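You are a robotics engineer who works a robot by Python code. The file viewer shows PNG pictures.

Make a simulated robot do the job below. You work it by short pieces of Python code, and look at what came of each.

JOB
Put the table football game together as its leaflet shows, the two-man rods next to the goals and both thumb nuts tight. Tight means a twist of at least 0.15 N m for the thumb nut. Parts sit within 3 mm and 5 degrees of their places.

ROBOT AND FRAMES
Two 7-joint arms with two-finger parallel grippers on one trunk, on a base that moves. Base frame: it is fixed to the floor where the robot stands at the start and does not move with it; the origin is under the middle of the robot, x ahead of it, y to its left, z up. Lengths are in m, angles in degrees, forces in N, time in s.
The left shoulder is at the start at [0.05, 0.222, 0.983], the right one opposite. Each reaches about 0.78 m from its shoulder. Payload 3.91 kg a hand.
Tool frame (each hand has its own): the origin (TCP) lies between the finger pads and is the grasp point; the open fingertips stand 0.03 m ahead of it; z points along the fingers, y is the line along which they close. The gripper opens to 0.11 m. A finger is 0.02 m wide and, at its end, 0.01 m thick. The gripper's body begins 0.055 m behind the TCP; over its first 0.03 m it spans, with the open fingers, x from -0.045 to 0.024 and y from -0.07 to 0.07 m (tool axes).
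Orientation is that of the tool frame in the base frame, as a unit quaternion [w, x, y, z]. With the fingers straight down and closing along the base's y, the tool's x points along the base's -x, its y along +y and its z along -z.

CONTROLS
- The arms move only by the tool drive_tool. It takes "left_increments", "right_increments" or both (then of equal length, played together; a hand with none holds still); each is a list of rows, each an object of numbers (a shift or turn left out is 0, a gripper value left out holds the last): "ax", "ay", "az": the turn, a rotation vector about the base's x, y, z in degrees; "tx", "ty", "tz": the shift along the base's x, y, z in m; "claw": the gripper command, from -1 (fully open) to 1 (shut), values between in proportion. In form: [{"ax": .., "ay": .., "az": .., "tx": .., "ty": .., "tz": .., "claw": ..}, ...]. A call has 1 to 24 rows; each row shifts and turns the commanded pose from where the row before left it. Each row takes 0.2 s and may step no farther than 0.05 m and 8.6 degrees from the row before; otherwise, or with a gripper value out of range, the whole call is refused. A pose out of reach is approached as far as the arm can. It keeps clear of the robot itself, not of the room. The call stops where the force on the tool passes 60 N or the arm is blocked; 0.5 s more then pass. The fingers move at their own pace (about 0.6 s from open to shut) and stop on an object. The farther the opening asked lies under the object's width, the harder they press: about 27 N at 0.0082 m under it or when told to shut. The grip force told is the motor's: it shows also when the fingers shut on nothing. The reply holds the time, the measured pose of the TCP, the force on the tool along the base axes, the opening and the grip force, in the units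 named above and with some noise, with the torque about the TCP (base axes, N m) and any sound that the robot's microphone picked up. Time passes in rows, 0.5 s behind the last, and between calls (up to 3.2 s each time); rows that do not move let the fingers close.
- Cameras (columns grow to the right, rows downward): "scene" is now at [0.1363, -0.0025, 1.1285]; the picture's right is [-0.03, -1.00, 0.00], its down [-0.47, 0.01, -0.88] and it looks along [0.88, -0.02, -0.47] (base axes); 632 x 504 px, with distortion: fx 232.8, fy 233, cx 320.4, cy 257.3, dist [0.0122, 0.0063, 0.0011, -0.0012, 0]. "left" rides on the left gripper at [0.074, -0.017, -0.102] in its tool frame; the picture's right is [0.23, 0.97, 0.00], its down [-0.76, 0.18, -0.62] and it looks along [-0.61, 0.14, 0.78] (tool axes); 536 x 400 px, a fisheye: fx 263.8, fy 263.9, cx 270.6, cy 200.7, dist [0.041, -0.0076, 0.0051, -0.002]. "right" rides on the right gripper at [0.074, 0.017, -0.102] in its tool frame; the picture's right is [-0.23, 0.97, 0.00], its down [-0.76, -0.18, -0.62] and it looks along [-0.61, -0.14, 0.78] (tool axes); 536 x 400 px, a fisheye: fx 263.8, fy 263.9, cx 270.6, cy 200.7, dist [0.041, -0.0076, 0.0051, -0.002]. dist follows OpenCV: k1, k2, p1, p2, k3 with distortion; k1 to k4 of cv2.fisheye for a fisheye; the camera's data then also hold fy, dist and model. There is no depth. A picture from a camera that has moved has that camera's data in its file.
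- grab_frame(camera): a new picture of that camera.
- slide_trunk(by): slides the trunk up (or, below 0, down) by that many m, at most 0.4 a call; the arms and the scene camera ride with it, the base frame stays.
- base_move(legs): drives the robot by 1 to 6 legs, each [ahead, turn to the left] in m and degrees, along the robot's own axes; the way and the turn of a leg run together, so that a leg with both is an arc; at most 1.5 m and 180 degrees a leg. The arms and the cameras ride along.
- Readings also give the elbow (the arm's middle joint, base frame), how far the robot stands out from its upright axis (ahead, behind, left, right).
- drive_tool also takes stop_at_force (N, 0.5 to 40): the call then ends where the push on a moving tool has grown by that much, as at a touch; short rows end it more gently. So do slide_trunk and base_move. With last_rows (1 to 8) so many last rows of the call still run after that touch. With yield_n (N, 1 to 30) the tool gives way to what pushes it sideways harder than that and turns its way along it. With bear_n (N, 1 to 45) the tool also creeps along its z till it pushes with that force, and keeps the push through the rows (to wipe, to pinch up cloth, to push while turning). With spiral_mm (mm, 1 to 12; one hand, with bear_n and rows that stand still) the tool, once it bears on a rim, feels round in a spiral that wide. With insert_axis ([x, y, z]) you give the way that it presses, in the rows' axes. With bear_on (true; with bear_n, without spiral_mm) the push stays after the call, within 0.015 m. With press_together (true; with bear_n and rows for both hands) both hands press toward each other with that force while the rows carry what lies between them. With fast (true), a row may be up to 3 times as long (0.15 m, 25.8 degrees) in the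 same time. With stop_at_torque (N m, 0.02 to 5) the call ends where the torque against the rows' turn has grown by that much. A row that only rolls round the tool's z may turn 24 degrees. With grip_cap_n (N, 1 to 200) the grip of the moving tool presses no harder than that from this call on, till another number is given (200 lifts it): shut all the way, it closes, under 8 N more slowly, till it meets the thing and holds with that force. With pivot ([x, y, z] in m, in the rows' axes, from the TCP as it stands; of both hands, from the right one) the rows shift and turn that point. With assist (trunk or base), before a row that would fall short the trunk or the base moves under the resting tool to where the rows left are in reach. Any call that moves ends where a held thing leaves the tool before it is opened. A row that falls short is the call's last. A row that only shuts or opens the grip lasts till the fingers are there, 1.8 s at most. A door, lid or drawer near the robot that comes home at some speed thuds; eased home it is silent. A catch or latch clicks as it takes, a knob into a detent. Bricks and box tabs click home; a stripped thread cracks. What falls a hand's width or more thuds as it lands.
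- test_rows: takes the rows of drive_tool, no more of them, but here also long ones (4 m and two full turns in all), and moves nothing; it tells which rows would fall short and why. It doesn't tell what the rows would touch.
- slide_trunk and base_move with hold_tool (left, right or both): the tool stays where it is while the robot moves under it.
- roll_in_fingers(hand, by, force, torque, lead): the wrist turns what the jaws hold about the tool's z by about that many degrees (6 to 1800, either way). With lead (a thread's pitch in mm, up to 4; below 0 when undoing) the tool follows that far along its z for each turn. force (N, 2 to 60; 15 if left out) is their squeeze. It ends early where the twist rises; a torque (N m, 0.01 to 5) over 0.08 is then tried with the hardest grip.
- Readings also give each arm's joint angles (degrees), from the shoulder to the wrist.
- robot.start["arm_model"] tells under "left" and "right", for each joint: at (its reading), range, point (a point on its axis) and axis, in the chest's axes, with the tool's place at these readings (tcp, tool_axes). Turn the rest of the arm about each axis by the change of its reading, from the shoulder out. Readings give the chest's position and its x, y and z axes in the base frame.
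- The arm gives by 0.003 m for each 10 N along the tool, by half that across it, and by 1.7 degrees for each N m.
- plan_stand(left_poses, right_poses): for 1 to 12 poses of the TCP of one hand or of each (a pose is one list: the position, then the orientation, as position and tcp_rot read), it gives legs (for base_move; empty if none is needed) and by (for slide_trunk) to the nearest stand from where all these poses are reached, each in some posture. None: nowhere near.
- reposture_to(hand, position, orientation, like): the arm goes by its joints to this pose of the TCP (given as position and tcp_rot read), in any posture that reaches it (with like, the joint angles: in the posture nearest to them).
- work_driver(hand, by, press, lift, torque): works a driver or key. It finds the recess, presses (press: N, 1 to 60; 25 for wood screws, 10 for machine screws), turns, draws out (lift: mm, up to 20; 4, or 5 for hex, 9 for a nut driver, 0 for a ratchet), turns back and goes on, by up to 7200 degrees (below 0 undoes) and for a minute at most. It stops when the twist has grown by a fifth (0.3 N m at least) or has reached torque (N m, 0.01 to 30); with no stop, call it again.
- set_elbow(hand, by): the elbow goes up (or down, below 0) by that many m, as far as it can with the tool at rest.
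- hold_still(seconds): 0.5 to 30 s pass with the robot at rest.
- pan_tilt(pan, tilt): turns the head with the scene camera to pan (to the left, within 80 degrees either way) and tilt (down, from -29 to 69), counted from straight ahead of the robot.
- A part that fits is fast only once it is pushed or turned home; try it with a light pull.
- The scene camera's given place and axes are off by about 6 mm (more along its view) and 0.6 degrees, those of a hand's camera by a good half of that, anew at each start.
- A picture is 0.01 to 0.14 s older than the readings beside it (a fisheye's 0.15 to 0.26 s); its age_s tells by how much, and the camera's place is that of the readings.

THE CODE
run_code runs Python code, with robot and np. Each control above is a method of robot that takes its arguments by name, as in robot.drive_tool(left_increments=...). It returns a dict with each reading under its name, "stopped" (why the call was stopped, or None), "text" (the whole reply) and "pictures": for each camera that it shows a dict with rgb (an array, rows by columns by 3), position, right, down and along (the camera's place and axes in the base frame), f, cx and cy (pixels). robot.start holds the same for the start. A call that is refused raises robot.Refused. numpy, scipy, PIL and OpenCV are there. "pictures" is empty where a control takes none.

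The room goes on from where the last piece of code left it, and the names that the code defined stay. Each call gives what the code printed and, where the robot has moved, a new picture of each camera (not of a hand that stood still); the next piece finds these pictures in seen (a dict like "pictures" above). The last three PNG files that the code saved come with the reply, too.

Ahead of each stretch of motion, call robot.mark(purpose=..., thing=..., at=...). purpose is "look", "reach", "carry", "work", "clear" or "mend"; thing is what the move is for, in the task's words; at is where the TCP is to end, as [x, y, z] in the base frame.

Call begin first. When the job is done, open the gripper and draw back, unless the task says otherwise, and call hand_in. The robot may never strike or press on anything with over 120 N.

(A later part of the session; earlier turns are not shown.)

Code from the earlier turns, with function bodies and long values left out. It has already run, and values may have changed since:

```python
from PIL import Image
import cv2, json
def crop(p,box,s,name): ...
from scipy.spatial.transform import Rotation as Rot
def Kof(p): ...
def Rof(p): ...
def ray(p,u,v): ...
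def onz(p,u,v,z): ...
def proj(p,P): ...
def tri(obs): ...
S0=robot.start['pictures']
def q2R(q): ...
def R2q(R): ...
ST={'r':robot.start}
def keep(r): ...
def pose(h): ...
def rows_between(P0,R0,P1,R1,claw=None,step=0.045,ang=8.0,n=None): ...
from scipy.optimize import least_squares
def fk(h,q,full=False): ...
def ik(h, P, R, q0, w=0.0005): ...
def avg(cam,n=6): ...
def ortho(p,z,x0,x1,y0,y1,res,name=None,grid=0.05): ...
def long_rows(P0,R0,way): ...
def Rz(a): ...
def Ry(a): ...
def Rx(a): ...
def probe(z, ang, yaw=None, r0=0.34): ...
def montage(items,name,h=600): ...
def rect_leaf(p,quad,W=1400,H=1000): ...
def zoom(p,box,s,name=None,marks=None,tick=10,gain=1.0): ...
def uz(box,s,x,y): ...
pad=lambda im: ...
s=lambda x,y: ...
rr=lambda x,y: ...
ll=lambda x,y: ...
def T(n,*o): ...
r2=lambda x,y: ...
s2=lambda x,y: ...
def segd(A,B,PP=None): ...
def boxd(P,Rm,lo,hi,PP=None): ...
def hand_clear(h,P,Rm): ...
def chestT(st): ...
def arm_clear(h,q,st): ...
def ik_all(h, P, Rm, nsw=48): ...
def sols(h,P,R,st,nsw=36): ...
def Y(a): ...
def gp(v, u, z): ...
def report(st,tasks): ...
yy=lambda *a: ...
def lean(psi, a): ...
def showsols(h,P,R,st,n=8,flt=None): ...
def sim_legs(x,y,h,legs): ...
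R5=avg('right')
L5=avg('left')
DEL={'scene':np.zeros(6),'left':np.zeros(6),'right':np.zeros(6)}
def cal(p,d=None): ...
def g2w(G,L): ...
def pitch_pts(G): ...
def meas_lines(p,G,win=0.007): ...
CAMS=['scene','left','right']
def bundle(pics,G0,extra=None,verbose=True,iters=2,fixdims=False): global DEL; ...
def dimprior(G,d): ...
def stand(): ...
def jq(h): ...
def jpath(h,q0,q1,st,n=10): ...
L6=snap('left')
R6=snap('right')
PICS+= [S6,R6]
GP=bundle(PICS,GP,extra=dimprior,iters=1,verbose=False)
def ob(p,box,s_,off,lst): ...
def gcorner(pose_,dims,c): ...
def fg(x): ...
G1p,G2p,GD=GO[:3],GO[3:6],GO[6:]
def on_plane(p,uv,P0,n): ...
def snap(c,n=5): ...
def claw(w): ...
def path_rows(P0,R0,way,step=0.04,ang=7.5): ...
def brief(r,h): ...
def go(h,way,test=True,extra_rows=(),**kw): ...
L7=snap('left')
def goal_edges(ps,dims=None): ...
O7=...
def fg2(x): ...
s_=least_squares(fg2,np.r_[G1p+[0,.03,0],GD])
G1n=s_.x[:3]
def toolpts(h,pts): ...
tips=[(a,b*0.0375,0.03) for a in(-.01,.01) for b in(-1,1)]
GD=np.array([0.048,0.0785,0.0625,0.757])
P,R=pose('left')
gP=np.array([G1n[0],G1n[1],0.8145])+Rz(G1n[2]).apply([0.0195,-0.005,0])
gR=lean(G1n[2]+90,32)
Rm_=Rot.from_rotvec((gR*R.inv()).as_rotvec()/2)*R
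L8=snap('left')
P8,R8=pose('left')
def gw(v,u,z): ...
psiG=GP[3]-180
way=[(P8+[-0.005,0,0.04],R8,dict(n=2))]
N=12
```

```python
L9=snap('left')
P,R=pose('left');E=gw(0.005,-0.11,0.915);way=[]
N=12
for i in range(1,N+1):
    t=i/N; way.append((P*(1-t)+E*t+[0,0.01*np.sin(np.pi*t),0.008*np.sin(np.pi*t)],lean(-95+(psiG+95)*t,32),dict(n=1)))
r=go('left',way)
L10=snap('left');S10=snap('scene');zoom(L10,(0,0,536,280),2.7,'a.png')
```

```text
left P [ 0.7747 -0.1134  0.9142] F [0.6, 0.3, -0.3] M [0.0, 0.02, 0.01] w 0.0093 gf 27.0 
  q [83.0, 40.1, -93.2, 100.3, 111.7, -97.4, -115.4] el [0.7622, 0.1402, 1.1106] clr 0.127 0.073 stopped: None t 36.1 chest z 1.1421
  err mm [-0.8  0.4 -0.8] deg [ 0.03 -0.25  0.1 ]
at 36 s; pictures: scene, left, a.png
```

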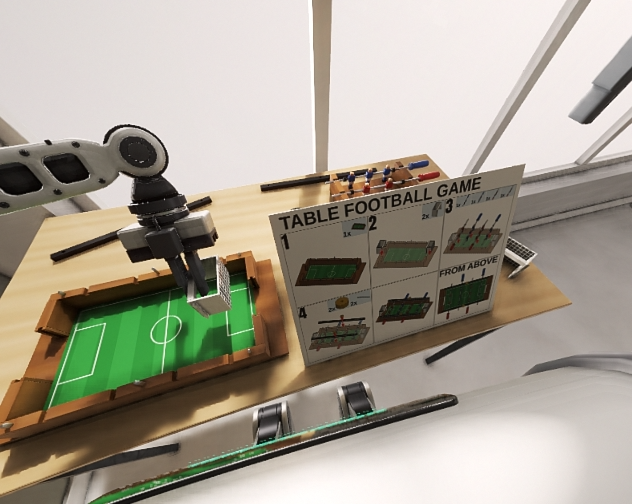

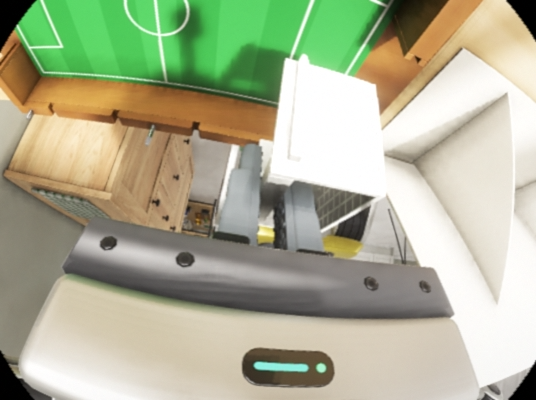

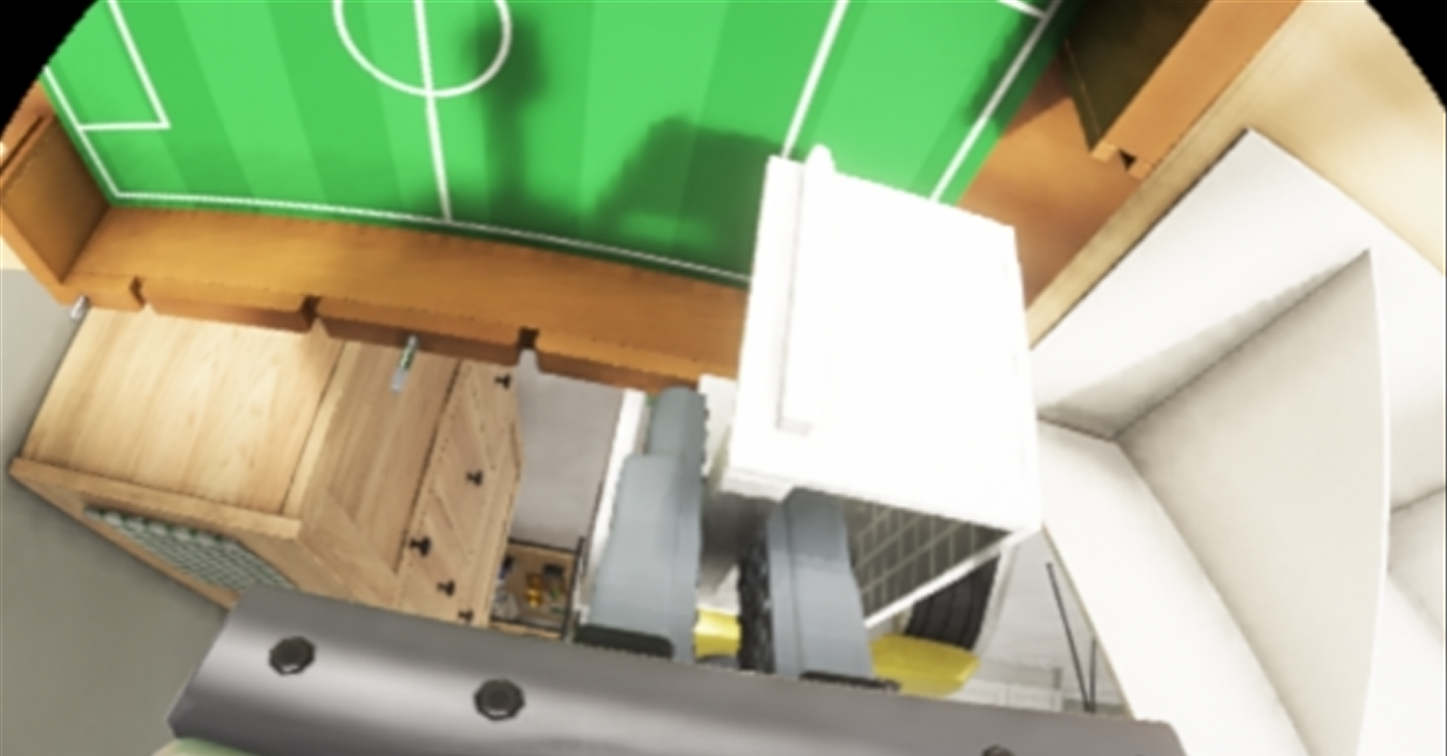

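```python
def g_local(p,uv,z=None):
    X=onz(cal(p),*uv,GP[2] if z is None else z);return Rz(GP[3]).inv().apply(X-GP[:3])
print(g_local(L10,(117/2.7,194/2.7)),g_local(L10,(449/2.7,219/2.7)),g_local(L10,(1047/2.7,15/2.7)),g_local(L5,uz((180,0),6,1066,221)))
PICS+=[L9,L10,S10]
GP=bundle(PICS,GP,extra=dimprior,iters=3)
print(g_local(L10,(117/2.7,194/2.7)),g_local(L10,(449/2.7,219/2.7)),g_local(L10,(1047/2.7,15/2.7)),g_local(L5,uz((180,0),6,1066,221)))
m=meas_lines(L10,GP);zoom(L10,(0,0,536,150),2.7,'a.png',marks=m[:,1:3])
m=meas_lines(L9,GP);zoom(L9,(0,0,260,150),5.5,'b.png',marks=m[:,1:3])
```

```text
[-0.0915  0.1784  0.    ] [-0.092   0.0048  0.    ] [ 0.0468 -0.1695  0.    ] [-0.0907  0.1725  0.    ]
G [ 0.7831 -0.0014  0.7717 -6.1691  0.1714  0.0941  0.0278  0.1193  0.0491] sd mm [0.83 0.56 1.61]
scene [-6.  -1.7 -3.4] [-0.27  0.34  0.39] sd [0.8 1.6 1.3] [0.09 0.06 0.08]
left [ 0.9 -2.3 -2.6] [-0.19  0.27 -0.06] sd [0.8 1.5 1.5] [0.14 0.11 0.07]
right [-0.7  1.4 -4.1] [-0.02  0.38 -0.26] sd [1.3 1.8 2.2] [0.15 0.15 0.1 ]
[('s', 43, 0.11, 0.1, 0.03), ('s', 43, 0.1, 0.2, 0.06), ('s', 76, 0.13, 0.1, 0.02), ('s', 77, 0.09, 0.1, 0.01), ('r', 71, 0.09, 0.3, 0.11), ('r', 33, 0.1, 0.3, 0.12), ('l', 69, 0.11, 0.2, 0.09), ('l', 70, 0.12, 0.2, 0.09), ('s', 65, 0.09, 0.1, 0.02), ('l', 35, 0.19, 0.2, 0.14), ('s', 67, 0.08, 0.1, 0.02)]
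[-0.0903  0.172   0.    ] [-0.0902  0.0001  0.    ] [ 0.0482 -0.1719  0.    ] [-0.0914  0.1717  0.    ]
at 36 s; pictures: a.png, b.png
```

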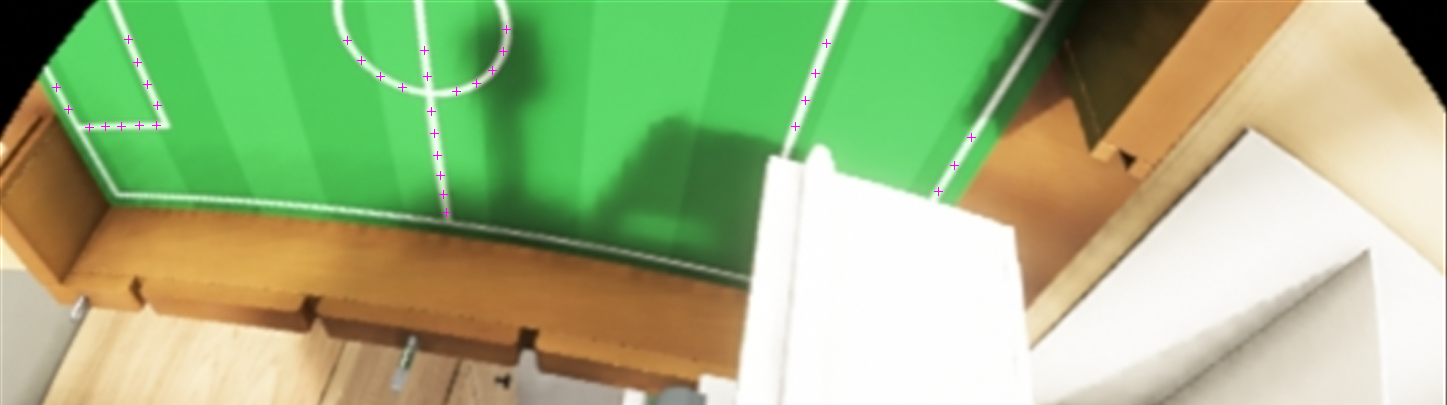

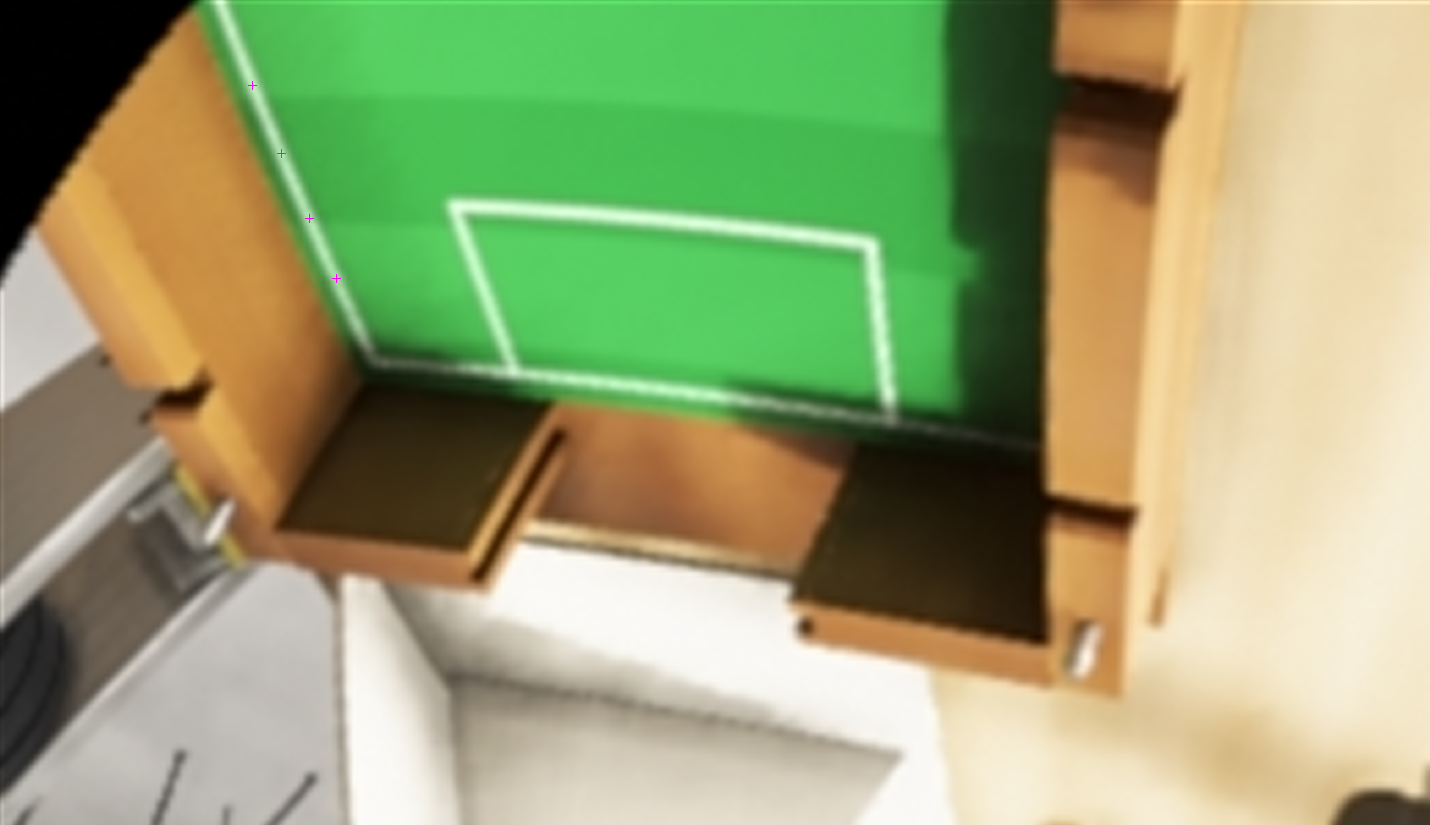

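```python
_ml=meas_lines
def meas_lines(p,G):
    got={}
    for w in(0.0035,0.005,0.008,0.013):
        for row in _ml(p,G,w):
            got.setdefault(int(row[0]),row)
    return np.array([got[k] for k in sorted(got)]).reshape(-1,5)
def dimprior(G,d): return np.array([(G[4]-0.1717)/0.002,(G[5]-0.0905)/0.002])
GP[4:6]=0.1717,0.0905
zoom(L9,(0,0,260,150),5.5,'b.png',marks=proj(cal(L9),pitch_pts(GP)[0]))
print(len(meas_lines(L9,GP)))
GP=bundle(PICS,GP,extra=dimprior,iters=3)
zoom(L9,(0,0,260,150),5.5,'a.png',marks=proj(cal(L9),pitch_pts(GP)[0]))
```

```text
16
G [ 0.7784 -0.0001  0.7668 -6.078   0.1708  0.0908  0.0277  0.1188  0.0488] sd mm [0.43 0.41 1.55]
scene [-6.7  4.7  0.1] [-0.31  0.31  0.31] sd [0.8 1.4 1.2] [0.08 0.06 0.08]
left [-1.1 -4.1  5.1] [ 0.37  0.58 -0.04] sd [0.6 1.6 0.8] [0.11 0.09 0.07]
right [ 1.5 -3.  -1.4] [ 0.16  0.35 -0.43] sd [1.3 1.9 2.1] [0.15 0.15 0.11]
[('s', 44, 0.13, 0.2, 0.07), ('s', 44, 0.12, 0.2, 0.11), ('s', 75, 0.13, 0.1, 0.04), ('s', 80, 0.09, 0.2, 0.01), ('r', 72, 0.1, 0.3, 0.1), ('r', 33, 0.11, 0.3, 0.13), ('l', 70, 0.14, 0.2, 0.13), ('l', 70, 0.14, 0.3, 0.17), ('s', 68, 0.1, 0.1, 0.03), ('l', 22, 0.3, 0.5, 0.1), ('l', 48, 0.17, 0.4, 0.13), ('s', 71, 0.09, 0.1, 0.02)]
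at 36 s; pictures: b.png, a.png
```

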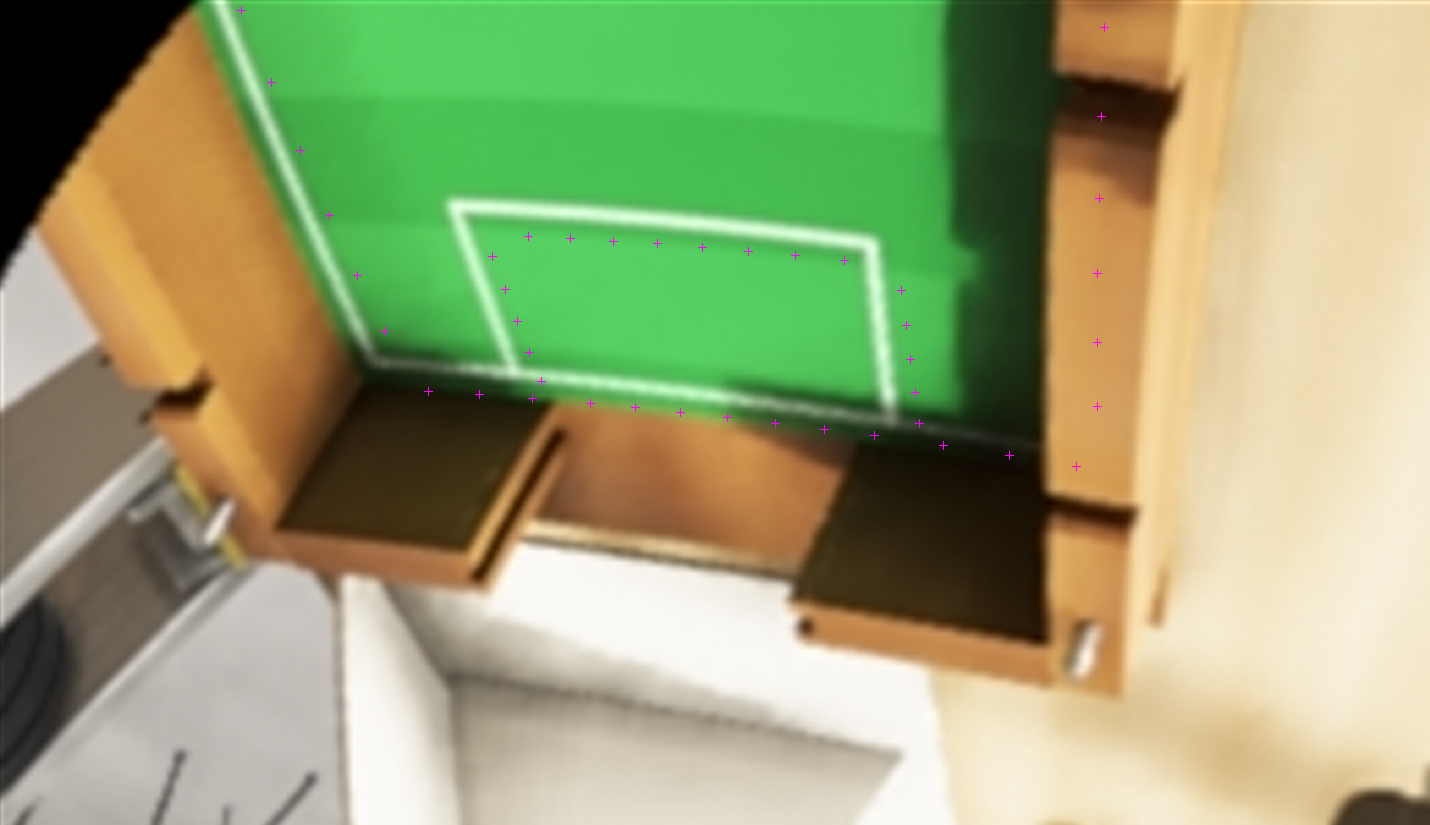

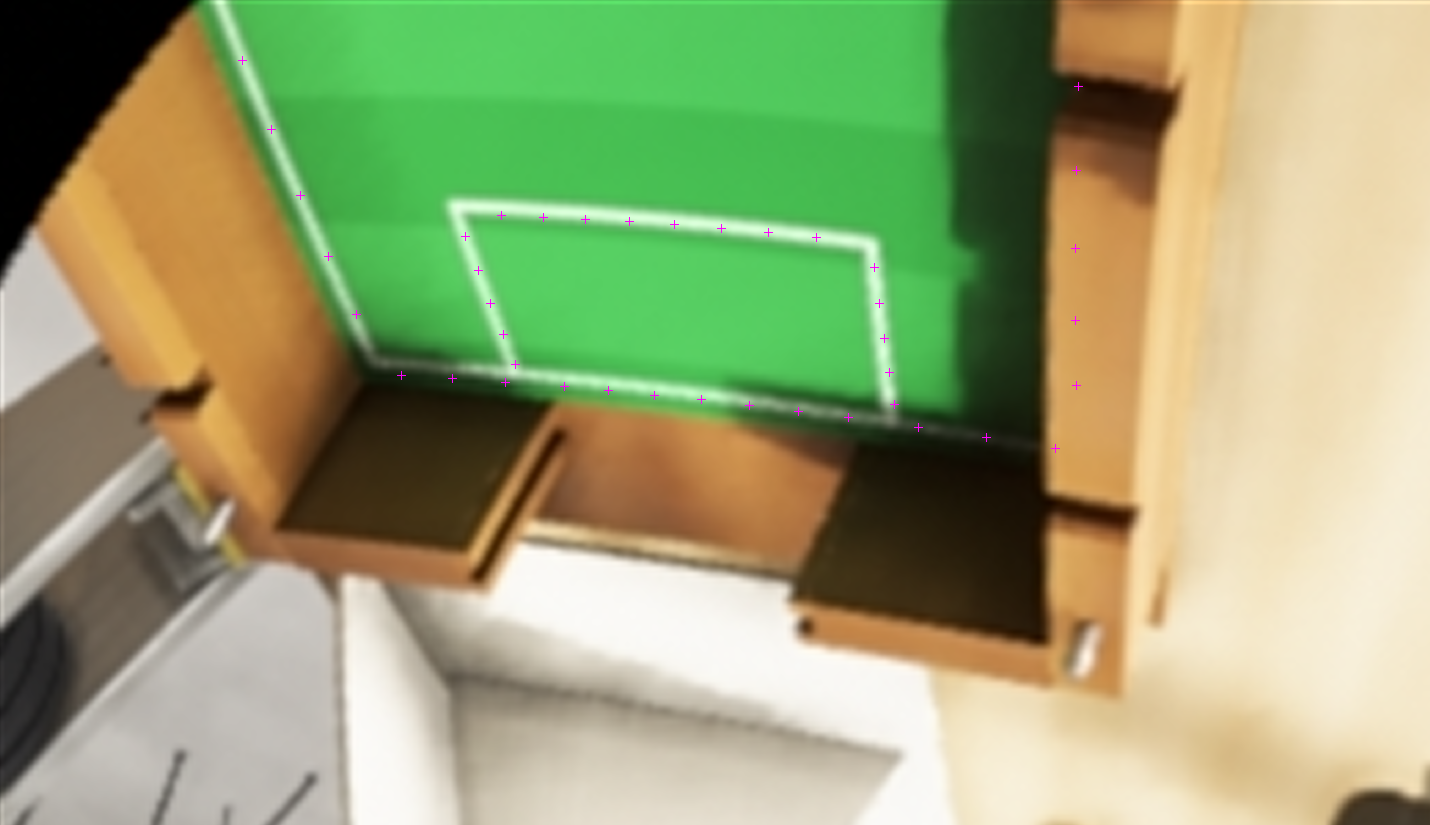

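```python
CAMT={h:dict(position=np.array([0.074,sg*0.017,-0.102])) for h,sg in(('left',-1),('right',1))}
# nominal camera in the tool frame, from the start readings
def cam_in_tool(h,pairs):
    Ps=[];Rs=[]
    for p,P,R in pairs:
        Ps.append(R.inv().apply(np.array(p['position'])-P));Rs.append(R.inv()*Rot.from_matrix(Rof(p)))
    return np.array(Ps),Rot.concatenate(Rs)
for h in('left','right'):
    prs=[(robot.start['pictures'][h],np.array(robot.start[h+'_position']),q2R(robot.start[h+'_tcp_rot']))]
    if h=='left': prs.append((ST['r']['pictures']['left'],*pose('left')));prs.append((L10,*pose('left')))
    else: prs.append((R6,*pose('right')))
    Ps,Rs=cam_in_tool(h,prs);print(h,Ps,Rs.as_rotvec(degrees=True))
    Rm=Rs.mean().as_matrix();CAMT[h]=dict(robot.start['pictures'][h],position=Ps.mean(0),right=Rm[:,0],down=Rm[:,1],along=Rm[:,2],cam=h)
tipsL=[uz((130,80),5,*x) for x in[(222,250),(216,400),(1157,445),(1095,560)]]
mod=np.array([(.01,-.055,.03),(-.01,-.055,.03),(.01,.055,.03),(-.01,.055,.03)])
print(np.array(tipsL));print(proj(CAMT['left'],mod)-tipsL);print(proj(cal(CAMT['left']),mod)-tipsL)
print([np.round(robot.grab_frame(camera='left')['pictures']['left']['position'],4) for i in range(5)])
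zoom(L5,(40,110,480,330),3.3,'a.png',marks=proj(cal(CAMT['left']),mod))
zoom(R5,(80,110,480,330),3.5,'b.png',marks=proj(cal(CAMT['right']),mod))
```

```text
Traceback (most recent call last):
  File "code37", line 11, in <module>
    if h=='left': prs.append((ST['r']['pictures']['left'],*pose('left')));prs.append((L10,*pose('left')))
                              ~~~~~~~~~~~~~~~~~~~^^^^^^^^
KeyError: 'left'
at 36 s; pictures: none, as the robot has not moved
```

```python
for h in('left','right'):
    prs=[(robot.start['pictures'][h],np.array(robot.start[h+'_position']),q2R(robot.start[h+'_tcp_rot']))]
    if h=='left': prs.append((seen['left'],*pose('left')) if 'left' in seen else (L10,*pose('left')));prs.append((L10,*pose('left')));prs.append((L8,P8,R8))
    else: prs.append((R6,*pose('right')))
    Ps,Rs=cam_in_tool(h,prs);print(h,Ps,Rs.as_rotvec(degrees=True))
    Rm=Rs.mean().as_matrix();CAMT[h]=dict(robot.start['pictures'][h],position=Ps.mean(0),right=Rm[:,0],down=Rm[:,1],along=Rm[:,2],cam=h)
tipsL=[uz((130,80),5,*x) for x in[(222,250),(216,400),(1157,445),(1095,560)]]
mod=np.array([(.01,-.055,.03),(-.01,-.055,.03),(.01,.055,.03),(-.01,.055,.03)])
print(np.array(tipsL));print(proj(CAMT['left'],mod)-tipsL);print(proj(cal(CAMT['left']),mod)-tipsL)
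print([np.round(robot.grab_frame(camera='left')['pictures']['left']['position'],4) for i in range(5)])
zoom(L5,(40,110,480,330),3.3,'a.png',marks=proj(cal(CAMT['left']),mod))
zoom(R5,(80,110,480,330),3.5,'b.png',marks=proj(cal(CAMT['right']),mod))
```

```text
left [[ 0.0743 -0.0161 -0.1015]
 [ 0.0726 -0.0182 -0.1029]
 [ 0.0726 -0.0182 -0.1029]
 [ 0.0741 -0.0168 -0.1032]] [[-32.3724 -25.9055  73.7796]
 [-32.4079 -25.8924  73.8434]
 [-32.4079 -25.8924  73.8434]
 [-32.605  -25.7305  73.7299]]
right [[ 0.0738  0.0169 -0.1021]
 [ 0.0745  0.0183 -0.1025]] [[-27.3846 -34.4514  98.6967]
 [-27.2727 -34.4949  98.8772]]
[[174.4 130. ]
 [173.2 160. ]
 [361.4 169. ]
 [349.  192. ]]
[[ 3.9807 -3.5888]
 [ 3.7485 -2.8427]
 [ 2.4242 -3.905 ]
 [ 2.1869 -1.0167]]
[[-0.2412  2.6638]
 [-0.379   4.3278]
 [ 4.6095  3.7907]
 [ 3.6242  7.0655]]
[array([ 0.8919, -0.1077,  0.9635]), array([ 0.8919, -0.1077,  0.9635]), array([ 0.8919, -0.1077,  0.9635]), array([ 0.8919, -0.1077,  0.9635]), array([ 0.8919, -0.1077,  0.9635])]
at 36 s; pictures: a.png, b.png
```

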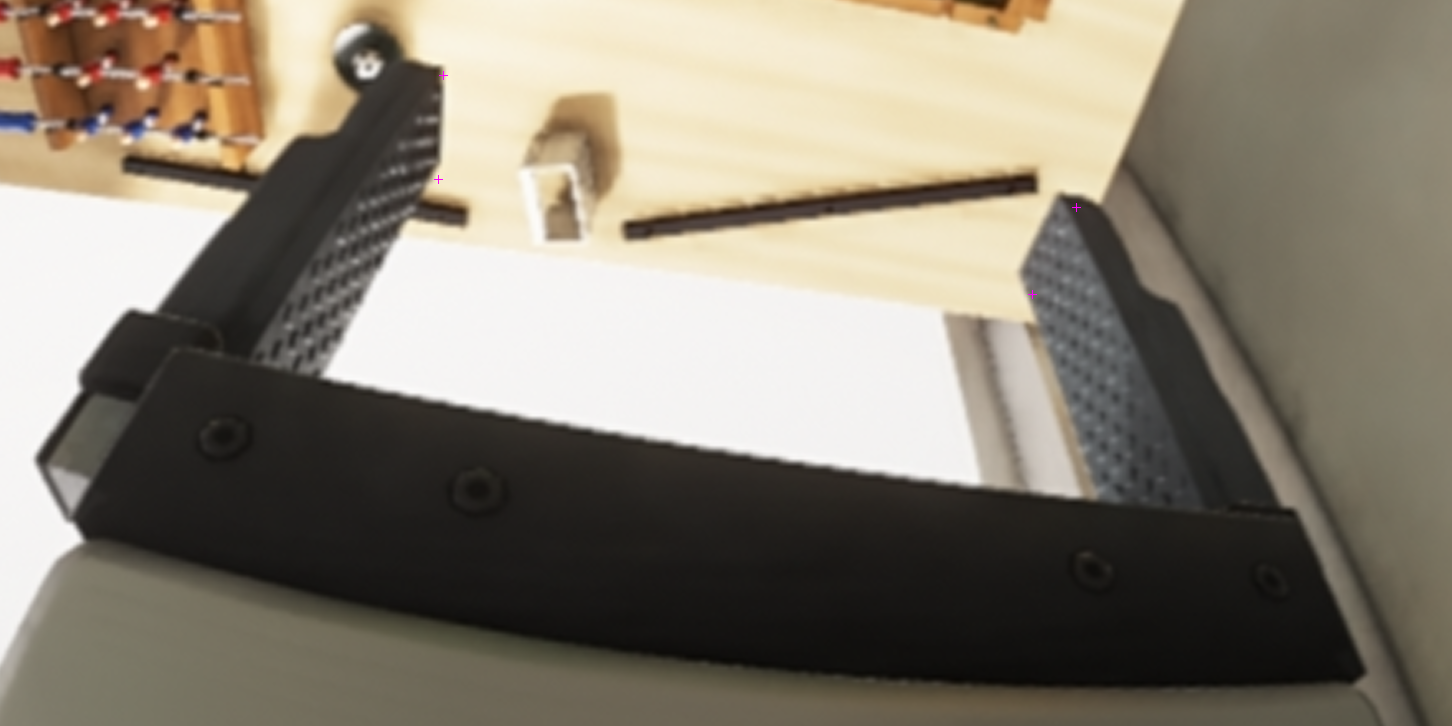

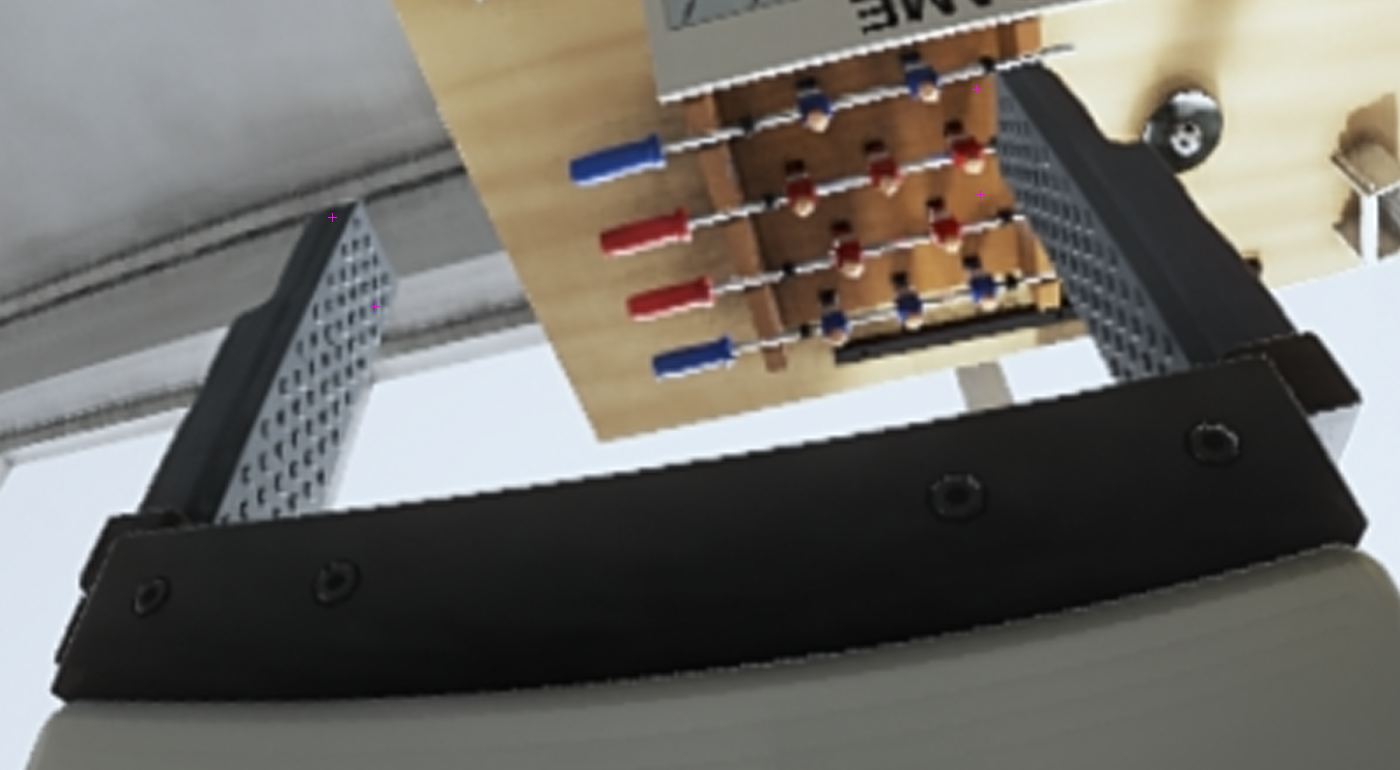

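```python
def tiles(items,name,rad=10,s=14,cols=6,gain=1.0):
    T=[]
    for p,u,v in items:
        u0,v0=int(round(u))-rad,int(round(v))-rad
        im=zoom(p,(u0,v0,u0+2*rad,v0+2*rad),s,marks=[(u,v)],gain=gain)
        cv2.putText(im,'%.1f,%.1f'%(u,v),(2,12),0,0.45,(0,255,255),1);T.append(np.pad(im,((0,4),(0,4),(0,0))))
    while len(T)%cols: T.append(np.zeros_like(T[0]))
    Image.fromarray(np.vstack([np.hstack(T[i:i+cols]) for i in range(0,len(T),cols)])).save(name)
FL=[uz((40,110),3.3,*x) for x in[(442,67),(439,160),(1061,194),(1022,270),(224,437),(477,489),(1092,569),(1269,579),(175,349),(1294,511),(76,524),(1364,672)]]
FR=[uz((80,110),3.5,*x) for x in[(358,202),(398,274),(998,70),(999,166),(150,596),(335,581),(957,496),(1213,442),(122,535),(1268,356),(53,690),(1366,522)]]
tiles([(L6 if i<4 or i>7 else L10,*x) for i,x in enumerate(FL)],'a.png',rad=9,s=13)
tiles([(S0['right'] if i<4 else R5,*x) for i,x in enumerate(FR)],'b.png',rad=9,s=13,gain=1.8)
```

```text
at 36 s; pictures: a.png, b.png
```

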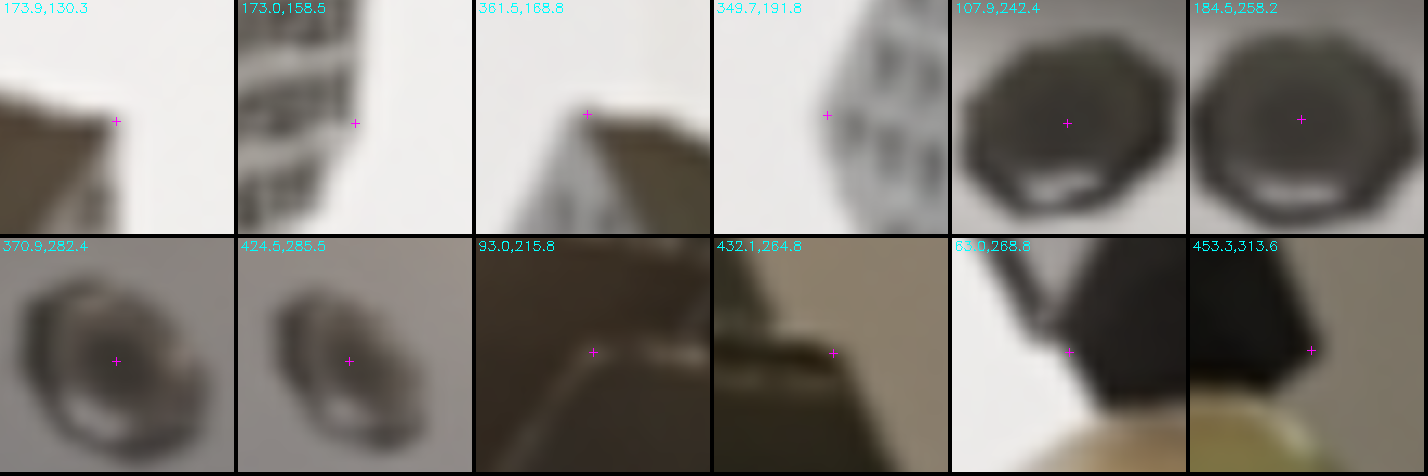

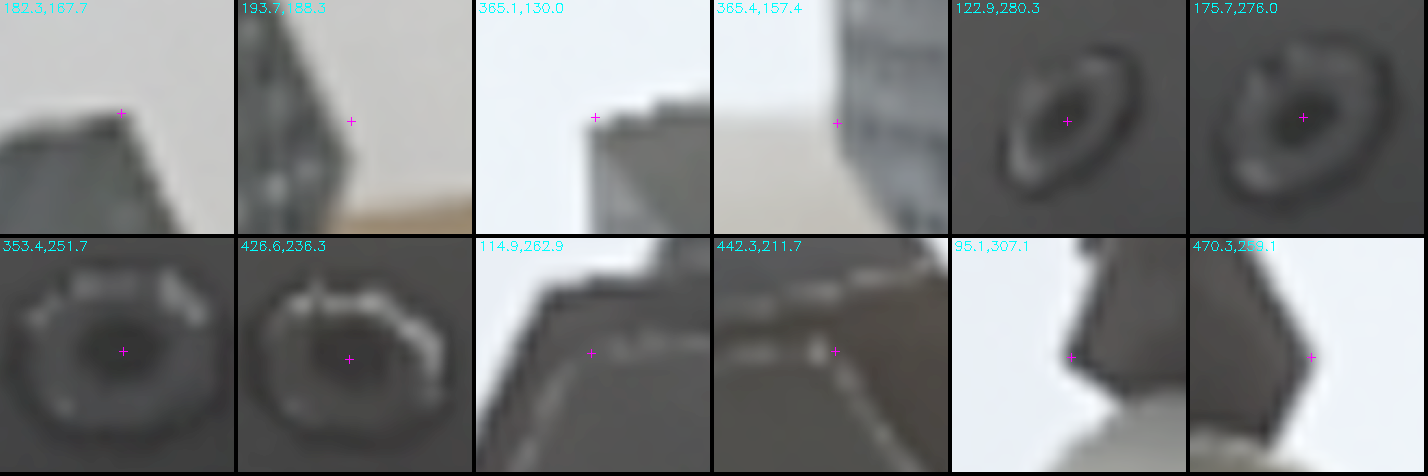

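```python
FL=np.array([(174.1,130.0),(173.2,159.8),(361.0,168.2),(349.0,191.7),(107.8,242.3),(184.3,258.2),(370.9,282.6),(424.7,285.3),(92.6,215.5),(432.3,264.3),(62.6,268.0),(454.3,313.6)])
FR=np.array([(182.8,167.4),(194.1,191.3),(364.3,130.3),(365.5,159.6),(122.8,280.0),(175.8,276.1),(353.0,251.7),(426.6,236.0),(114.3,262.5),(441.5,211.3),(94.1,307.5),(470.5,259.0)])
for h in('left','right'):
    p0=robot.start['pictures'][h];P,R=np.array(robot.start[h+'_position']),q2R(robot.start[h+'_tcp_rot'])
    sg=1 if h=='right' else -1
    ax=np.array([-0.074,-sg*0.017,0.095]);al=R.inv().apply(p0['along'])
    Rm=Rot.from_rotvec({'left':[-32.42,-25.87,73.80],'right':[-27.33,-34.47,98.79]}[h],degrees=True).as_matrix()
    CAMT[h]=dict(p0,position=np.array([0.074,sg*0.017,-0.102]),right=Rm[:,0],down=Rm[:,1],along=Rm[:,2],cam=h)
def cal(p,d=None):
    d=DEL[p['cam']] if d is None else d
    Rm=Rof(p);U,_,Vt=np.linalg.svd(Rm);Rm=U@Vt
    q=dict(p);q['position']=np.array(p['position'])+Rm@d[:3];Rn=Rm@Rot.from_rotvec(d[3:6]).as_matrix()
    q['right'],q['down'],q['along']=Rn.T
    q['f']=p['f']*(1+d[6]);q['fy']=p['fy']*(1+d[6]);q['cx']=p['cx']+d[7]*250;q['cy']=p['cy']+d[8]*250
    return q
DEL={c:np.zeros(9) for c in CAMS}
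HG=np.array([.01,0,.055,.03, .018,.055,.028,-.062, .018,.065,-.055, .018,.065,-.07])
def hand_pts(g):
    wx,cx_,hy,zt,xs,y1,y2,zs,xr,yr,zr,xb,yb,zb=g
    return np.array([(cx_+wx,-hy,zt),(cx_-wx,-hy,zt),(cx_+wx,hy,zt),(cx_-wx,hy,zt),(xs,-y1,zs),(xs,-y2,zs),(xs,y2,zs),(xs,y1,zs),(xr,-yr,zr),(xr,yr,zr),(xb,-yb,zb),(xb,yb,zb)])
def bundle(pics,G0,verbose=True,iters=2,sint=0.004,spose=(.0003,.0008),moved=None):
    global DEL,HG
    G=G0.copy()
    for it in range(iters):
        if it>0 or not all('M' in p for p in pics):
            for p in pics:
                if it>0 or 'M' not in p: p['M']=meas_lines(p,G)
        use=[(p,p['M']) for p in pics if len(p['M'])>5]
        def unpack(x): return x[:9],{c:x[9+9*i:18+9*i] for i,c in enumerate(CAMS)},x[36:50],x[50:].reshape(-1,6)
        def f(x,det=False):
            Gx,d,g,e=unpack(x);P,_=pitch_pts(Gx);res=[];per=[]
            for (p,m),ee in zip(use,e):
                uv=proj(cal(p,d[p['cam']]+np.r_[ee,0,0,0]),P[m[:,0].astype(int)]);rr_=((uv-m[:,1:3])*m[:,3:5]).sum(1);res.append(rr_/0.3);per.append(rr_)
                res.append(ee/np.r_[[spose[0]]*3,[spose[1]]*3])
            for c in CAMS:
                k=1 if c=='scene' else .6
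                res.append(d[c]/np.r_[np.r_[.004,.004,.006,[.007]*3]*k,[sint]*3])
            hp=hand_pts(g);hr=np.r_[(proj(cal(CAMT['left'],d['left']),hp)-FL).ravel(),(proj(cal(CAMT['right'],d['right']),hp)-FR).ravel()]
            res.append(hr/0.5);res.append((g[:4]-[.01,0,.055,.03])/[.001,.0003,.0005,.001])
            res.append(np.array([(Gx[4]-0.1712)/0.002,(Gx[5]-0.0905)/0.002]))
            return (per,hr) if det else np.concatenate(res)
        x0=np.r_[G,np.concatenate([DEL[c] for c in CAMS]),HG,np.zeros(6*len(use))]
        s_=least_squares(f,x0,loss='soft_l1',f_scale=2,x_scale=np.r_[[1e-3]*3,.1,[1e-3]*(len(x0)-4)],max_nfev=15)
        G,d,HG,e=unpack(s_.x);DEL={c:d[c].copy() for c in CAMS};G=G.copy()
    if verbose:
        sd=np.sqrt(np.diag(np.linalg.inv(s_.jac.T@s_.jac)))
        print('G',G,'sd mm',(sd[:3]*1e3).round(2),'cost',s_.cost)
        for i,c in enumerate(CAMS): print(c,(DEL[c][:3]*1e3).round(1),np.degrees(DEL[c][3:6]).round(2),(DEL[c][6:]*[100,250,250]).round(2),'sd',(sd[9+9*i:12+9*i]*1e3).round(1),np.degrees(sd[12+9*i:15+9*i]).round(2))
        per,hr=f(s_.x,True);print('hand',HG,'rms',hr.std().round(2))
        print([(p['cam'][0],len(x),round(float(np.sqrt(np.mean(x**2))),2),round(float(np.linalg.norm(ee[:3])*1e3),1),round(float(np.degrees(np.linalg.norm(ee[3:]))),2)) for (p,m),x,ee in zip(use,per,e)])
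    return G
import time;t0=time.time()
DELold={'scene':np.r_[-6.7e-3,4.7e-3,.1e-3,np.radians([-.31,.31,.31]),0,0,0],'left':np.r_[-1.1e-3,-4.1e-3,5.1e-3,np.radians([.37,.58,-.04]),0,0,0],'right':np.r_[1.5e-3,-3e-3,-1.4e-3,np.radians([.16,.35,-.43]),0,0,0]}
DEL=DELold
GP=bundle(PICS,GP,iters=1);print(time.time()-t0)
```

```text
G [ 0.7796  0.0005  0.7689 -6.1091  0.1715  0.0911  0.0278  0.1192  0.049 ] sd mm [0.6  0.59 1.11] cost 186.95413079994432
scene [-6.1  3.  -2. ] [-0.3   0.25  0.36] [-0.13 -0.07  0.12] sd [1.3 1.5 2.2] [0.14 0.09 0.07]
left [-0.9 -1.5  0.8] [0.3  0.62 0.04] [ 0.05 -0.14 -0.21] sd [0.4 0.9 1.1] [0.16 0.17 0.06]
right [-1.1 -0.5 -3.3] [ 0.16  0.36 -0.35] [-0.07 -0.06  0.03] sd [0.4 0.9 1.1] [0.17 0.18 0.06]
hand [ 0.0097 -0.0003  0.0557  0.0324  0.0176  0.0498  0.0274 -0.0575  0.0165  0.0601 -0.0475  0.0167  0.0594 -0.0686] rms 0.95
[('s', 44, 0.14, 0.2, 0.05), ('s', 44, 0.12, 0.2, 0.07), ('s', 75, 0.13, 0.1, 0.02), ('s', 80, 0.09, 0.1, 0.0), ('r', 72, 0.12, 0.5, 0.08), ('r', 33, 0.11, 0.4, 0.1), ('l', 70, 0.16, 0.4, 0.1), ('l', 70, 0.15, 0.5, 0.12), ('s', 68, 0.1, 0.1, 0.02), ('l', 22, 0.3, 2.1, 0.12), ('l', 47, 0.19, 1.9, 0.1), ('s', 71, 0.09, 0.1, 0.02)]
9.520750999450684
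at 36 s; pictures: none, as the robot has not moved
```

```python
GP=bundle(PICS,GP,iters=2,spose=(.0015,.0015),sint=0.002)
def refine(p,G=None,sp=0.003,sr=0.003,verbose=False,e0=None):
    # camera pose corrected so that the pitch lies at G in this picture
    G=GP if G is None else G; e=np.zeros(6) if e0 is None else e0;d0=DEL[p['cam']].copy();P,_=pitch_pts(G)
    for it in range(3):
        DEL['tmp']=d0+np.r_[e,0,0,0];m=meas_lines(dict(p,cam='tmp'),G)
        if len(m)<4: print('few lines',len(m));break
        def f(e): return np.r_[((proj(cal(p,d0+np.r_[e,0,0,0]),P[m[:,0].astype(int)])-m[:,1:3])*m[:,3:5]).sum(1)/0.3,e[:3]/sp,e[3:]/sr]
        s_=least_squares(f,e,loss='soft_l1',f_scale=2,x_scale=1e-3);e=s_.x
    q=cal(p,d0+np.r_[e,0,0,0]);q['e']=e;q['Mx']=m
    if verbose and len(m)>=4: print('refine n',len(m),'rms %.2f'%(s_.fun[:-6].std()*.3),'shift(world) mm',((q['position']-cal(p)['position'])*1e3).round(1),'rot',np.degrees(Rof(q)@e[3:]).round(2))
    return q
def w2g(X,G=None):
    G=GP if G is None else G;return Rz(G[3]).inv().apply(np.array(X)-G[:3])
Q={n:refine(globals()[n],verbose=True) for n in['L9','L10','S10','S6','S5','S4','L5','L4','R4']}
def drawlines(p,box,s_,segs,name=None,col=(255,0,255),gain=1.0):
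    im=zoom(p,box,s_,gain=gain)
    for A,B in segs:
        pts=np.linspace(A,B,12)
        if np.any((pts-p['position'])@p['along']<0.01): continue
        uv=(proj(p,pts)-box[:2])*s_
        if np.abs(uv).max()>2e4: continue
        cv2.polylines(im,[np.round(uv*16).astype(np.int32)],False,col,1,cv2.LINE_AA,4)
    if name: Image.fromarray(im).save(name)
    return im
zoom(L9,(20,60,220,135),7.5,'a.png');zoom(L10,(370,0,490,90),11,'b.png')
```

```text
G [ 0.7815 -0.0014  0.7697 -6.3968  0.1714  0.0914  0.0277  0.1192  0.049 ] sd mm [0.92 0.91 1.47] cost 90.42249370065451
scene [-5.2  0.3 -2.2] [-0.29  0.4   0.56] [-0.11  0.26 -0.29] sd [1.6 1.9 1.9] [0.14 0.1  0.09]
left [ 1.  -0.8  0.6] [0.19 0.24 0.22] [ 0.13  0.14 -0.38] sd [0.3 0.6 1.1] [0.14 0.12 0.06]
right [-1.7  0.4 -3. ] [ 0.17  0.18 -0.12] [-0.06  0.    0.11] sd [0.3 0.7 1.1] [0.15 0.13 0.06]
hand [ 0.0095  0.      0.055   0.0304  0.0217  0.0459  0.0252 -0.0615  0.02    0.0558 -0.0519  0.0218  0.0539 -0.0722] rms 0.49
[('s', 44, 0.1, 0.9, 0.01), ('s', 43, 0.1, 0.4, 0.02), ('s', 73, 0.13, 0.6, 0.01), ('s', 79, 0.09, 0.5, 0.04), ('r', 73, 0.1, 1.8, 0.05), ('r', 33, 0.1, 2.3, 0.1), ('l', 71, 0.11, 1.1, 0.12), ('l', 75, 0.13, 2.0, 0.12), ('s', 69, 0.09, 0.3, 0.01), ('l', 20, 0.35, 4.2, 0.21), ('l', 44, 0.11, 1.8, 0.27), ('s', 70, 0.08, 0.2, 0.02)]
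refine n 27 rms 0.21 shift(world) mm [ 0.4 -2.6 -0.3] rot [-0.01  0.06  0.7 ]
refine n 47 rms 0.10 shift(world) mm [ 1.3  0.6 -1.8] rot [ 0.24 -0.01  0.27]
refine n 70 rms 0.08 shift(world) mm [-0.2  0.  -0.2] rot [ 0.02  0.01 -0.01]
refine n 69 rms 0.09 shift(world) mm [-0.2  0.2 -0.2] rot [ 0.01 -0.   -0.  ]
refine n 80 rms 0.09 shift(world) mm [0.  0.8 0.2] rot [-0.05  0.06 -0.05]
refine n 74 rms 0.12 shift(world) mm [ 0.7 -0.2 -0.3] rot [0.01 0.02 0.02]
refine n 72 rms 0.09 shift(world) mm [-2.3 -0.1  1.3] rot [-0.06  0.07 -0.15]
refine n 69 rms 0.08 shift(world) mm [ 0.7 -0.1  1.2] rot [-0.06 -0.04 -0.16]
refine n 71 rms 0.09 shift(world) mm [ 0.4  1.8 -0.6] rot [-0.01 -0.07 -0.05]
at 36 s; pictures: a.png, b.png
```

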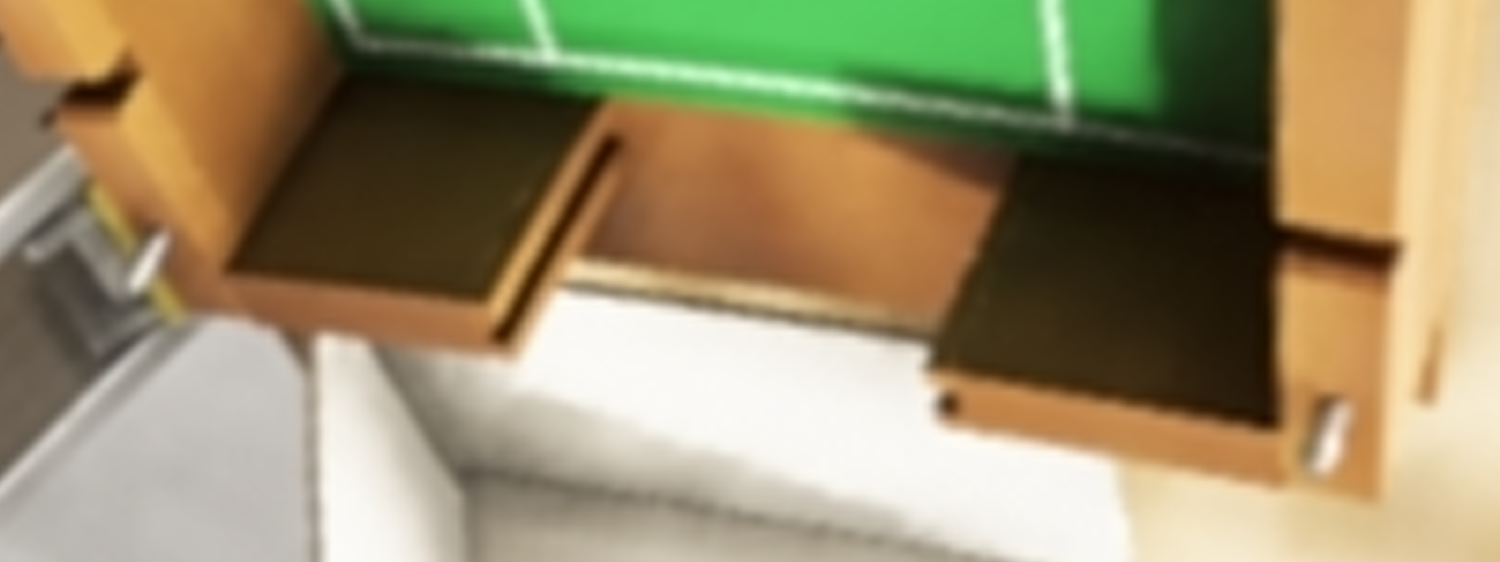

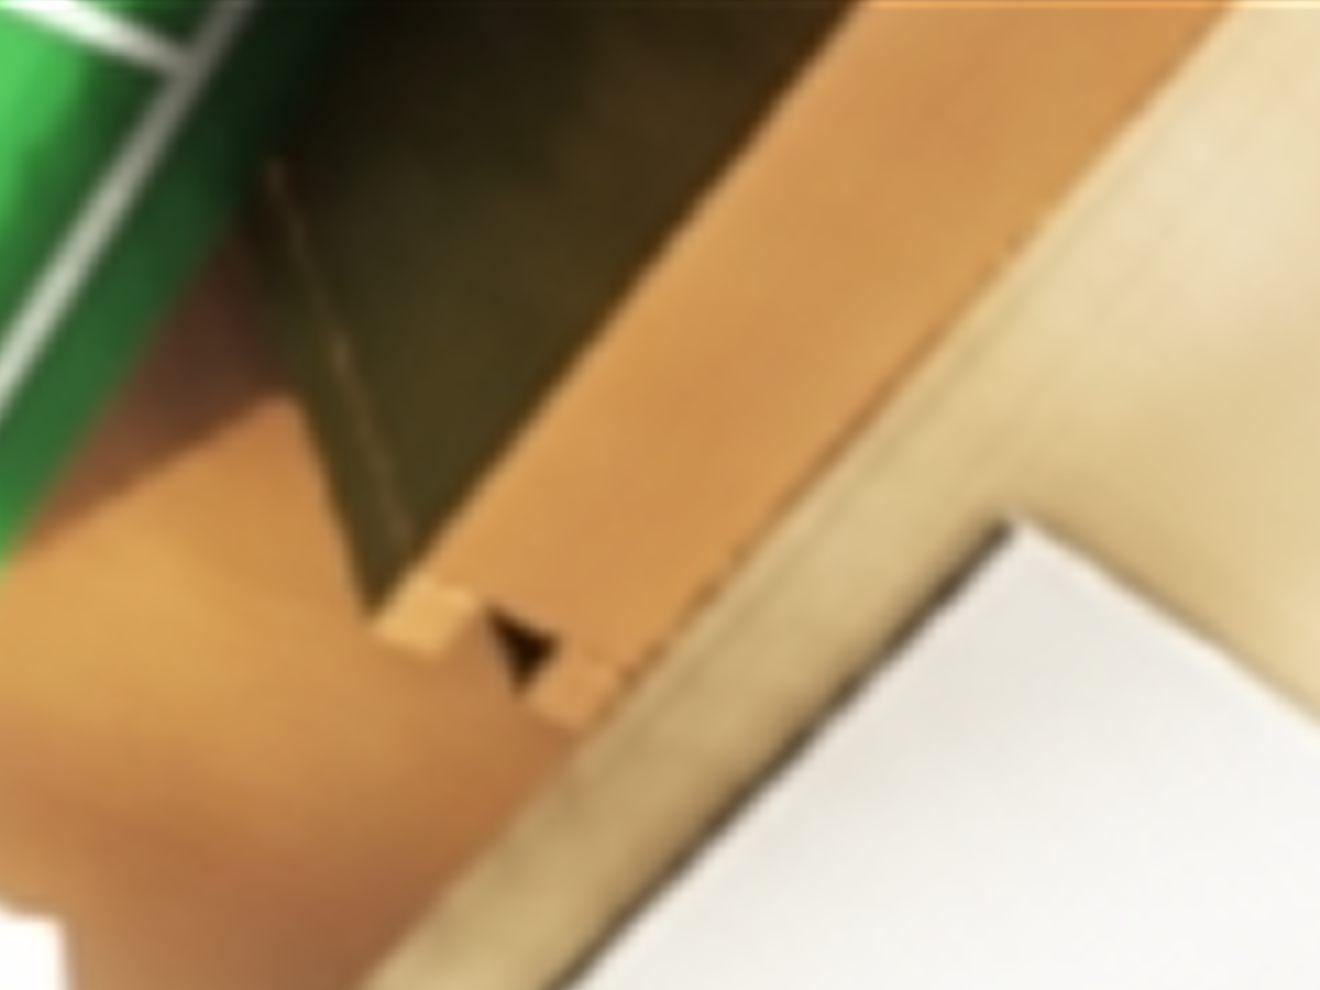

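```python
a9=lambda x,y:(Q['L9'],*uz((20,60),7.5,x,y));a10=lambda x,y:(Q['L10'],*uz((370,0),11,x,y))
X,e=tri([a9(922,368),a10(370,628)]);print(w2g(X),e);ZW=X[2]
for n,o in [('near lip in',a9(487,298)),('near lip out',a9(510,357)),('far corner in',a9(1278,428)),('near corner in',a9(225,270)),('far pin base',a9(1332,403)),('near pin base',a9(160,238)),('far outer',a9(1378,498)),
   ('lip',a10(370,628)),('lip',a10(436,660)),('groove',a10(483,600)),('groove',a10(563,636)),('lip',a10(517,697)),('lip',a10(582,733))]: print(n,w2g(onz(*o,ZW)))
print('bottoms',w2g(onz(*a9(608,102),GP[2])),w2g(onz(*a9(1018,155),GP[2])))
zoom(L9,(245,45,400,245),6,'a.png')
zoom(S10,(165,240,285,340),10,'b.png')
```

```text
[ 0.04   -0.1796  0.0479] [array([-0.1,  0. ]), array([ 0.1, -0.1])]
near lip in [-0.0397 -0.1765  0.0479]
near lip out [-0.0418 -0.1931  0.0479]
far corner in [ 0.0988 -0.1796  0.0479]
near corner in [-0.0971 -0.1762  0.0479]
far pin base [ 0.1075 -0.1705  0.0479]
near pin base [-0.1082 -0.1684  0.0479]
far outer [ 0.1148 -0.1937  0.0479]
lip [ 0.0399 -0.1796  0.0479]
lip [ 0.0398 -0.1845  0.0479]
groove [ 0.045  -0.1844  0.0479]
groove [ 0.0452 -0.1902  0.0479]
lip [ 0.0399 -0.1905  0.0479]
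lip [ 0.0396 -0.1957  0.0479]
bottoms [-0.041  -0.1806  0.    ] [ 0.039  -0.1817  0.    ]
at 36 s; pictures: a.png, b.png
```

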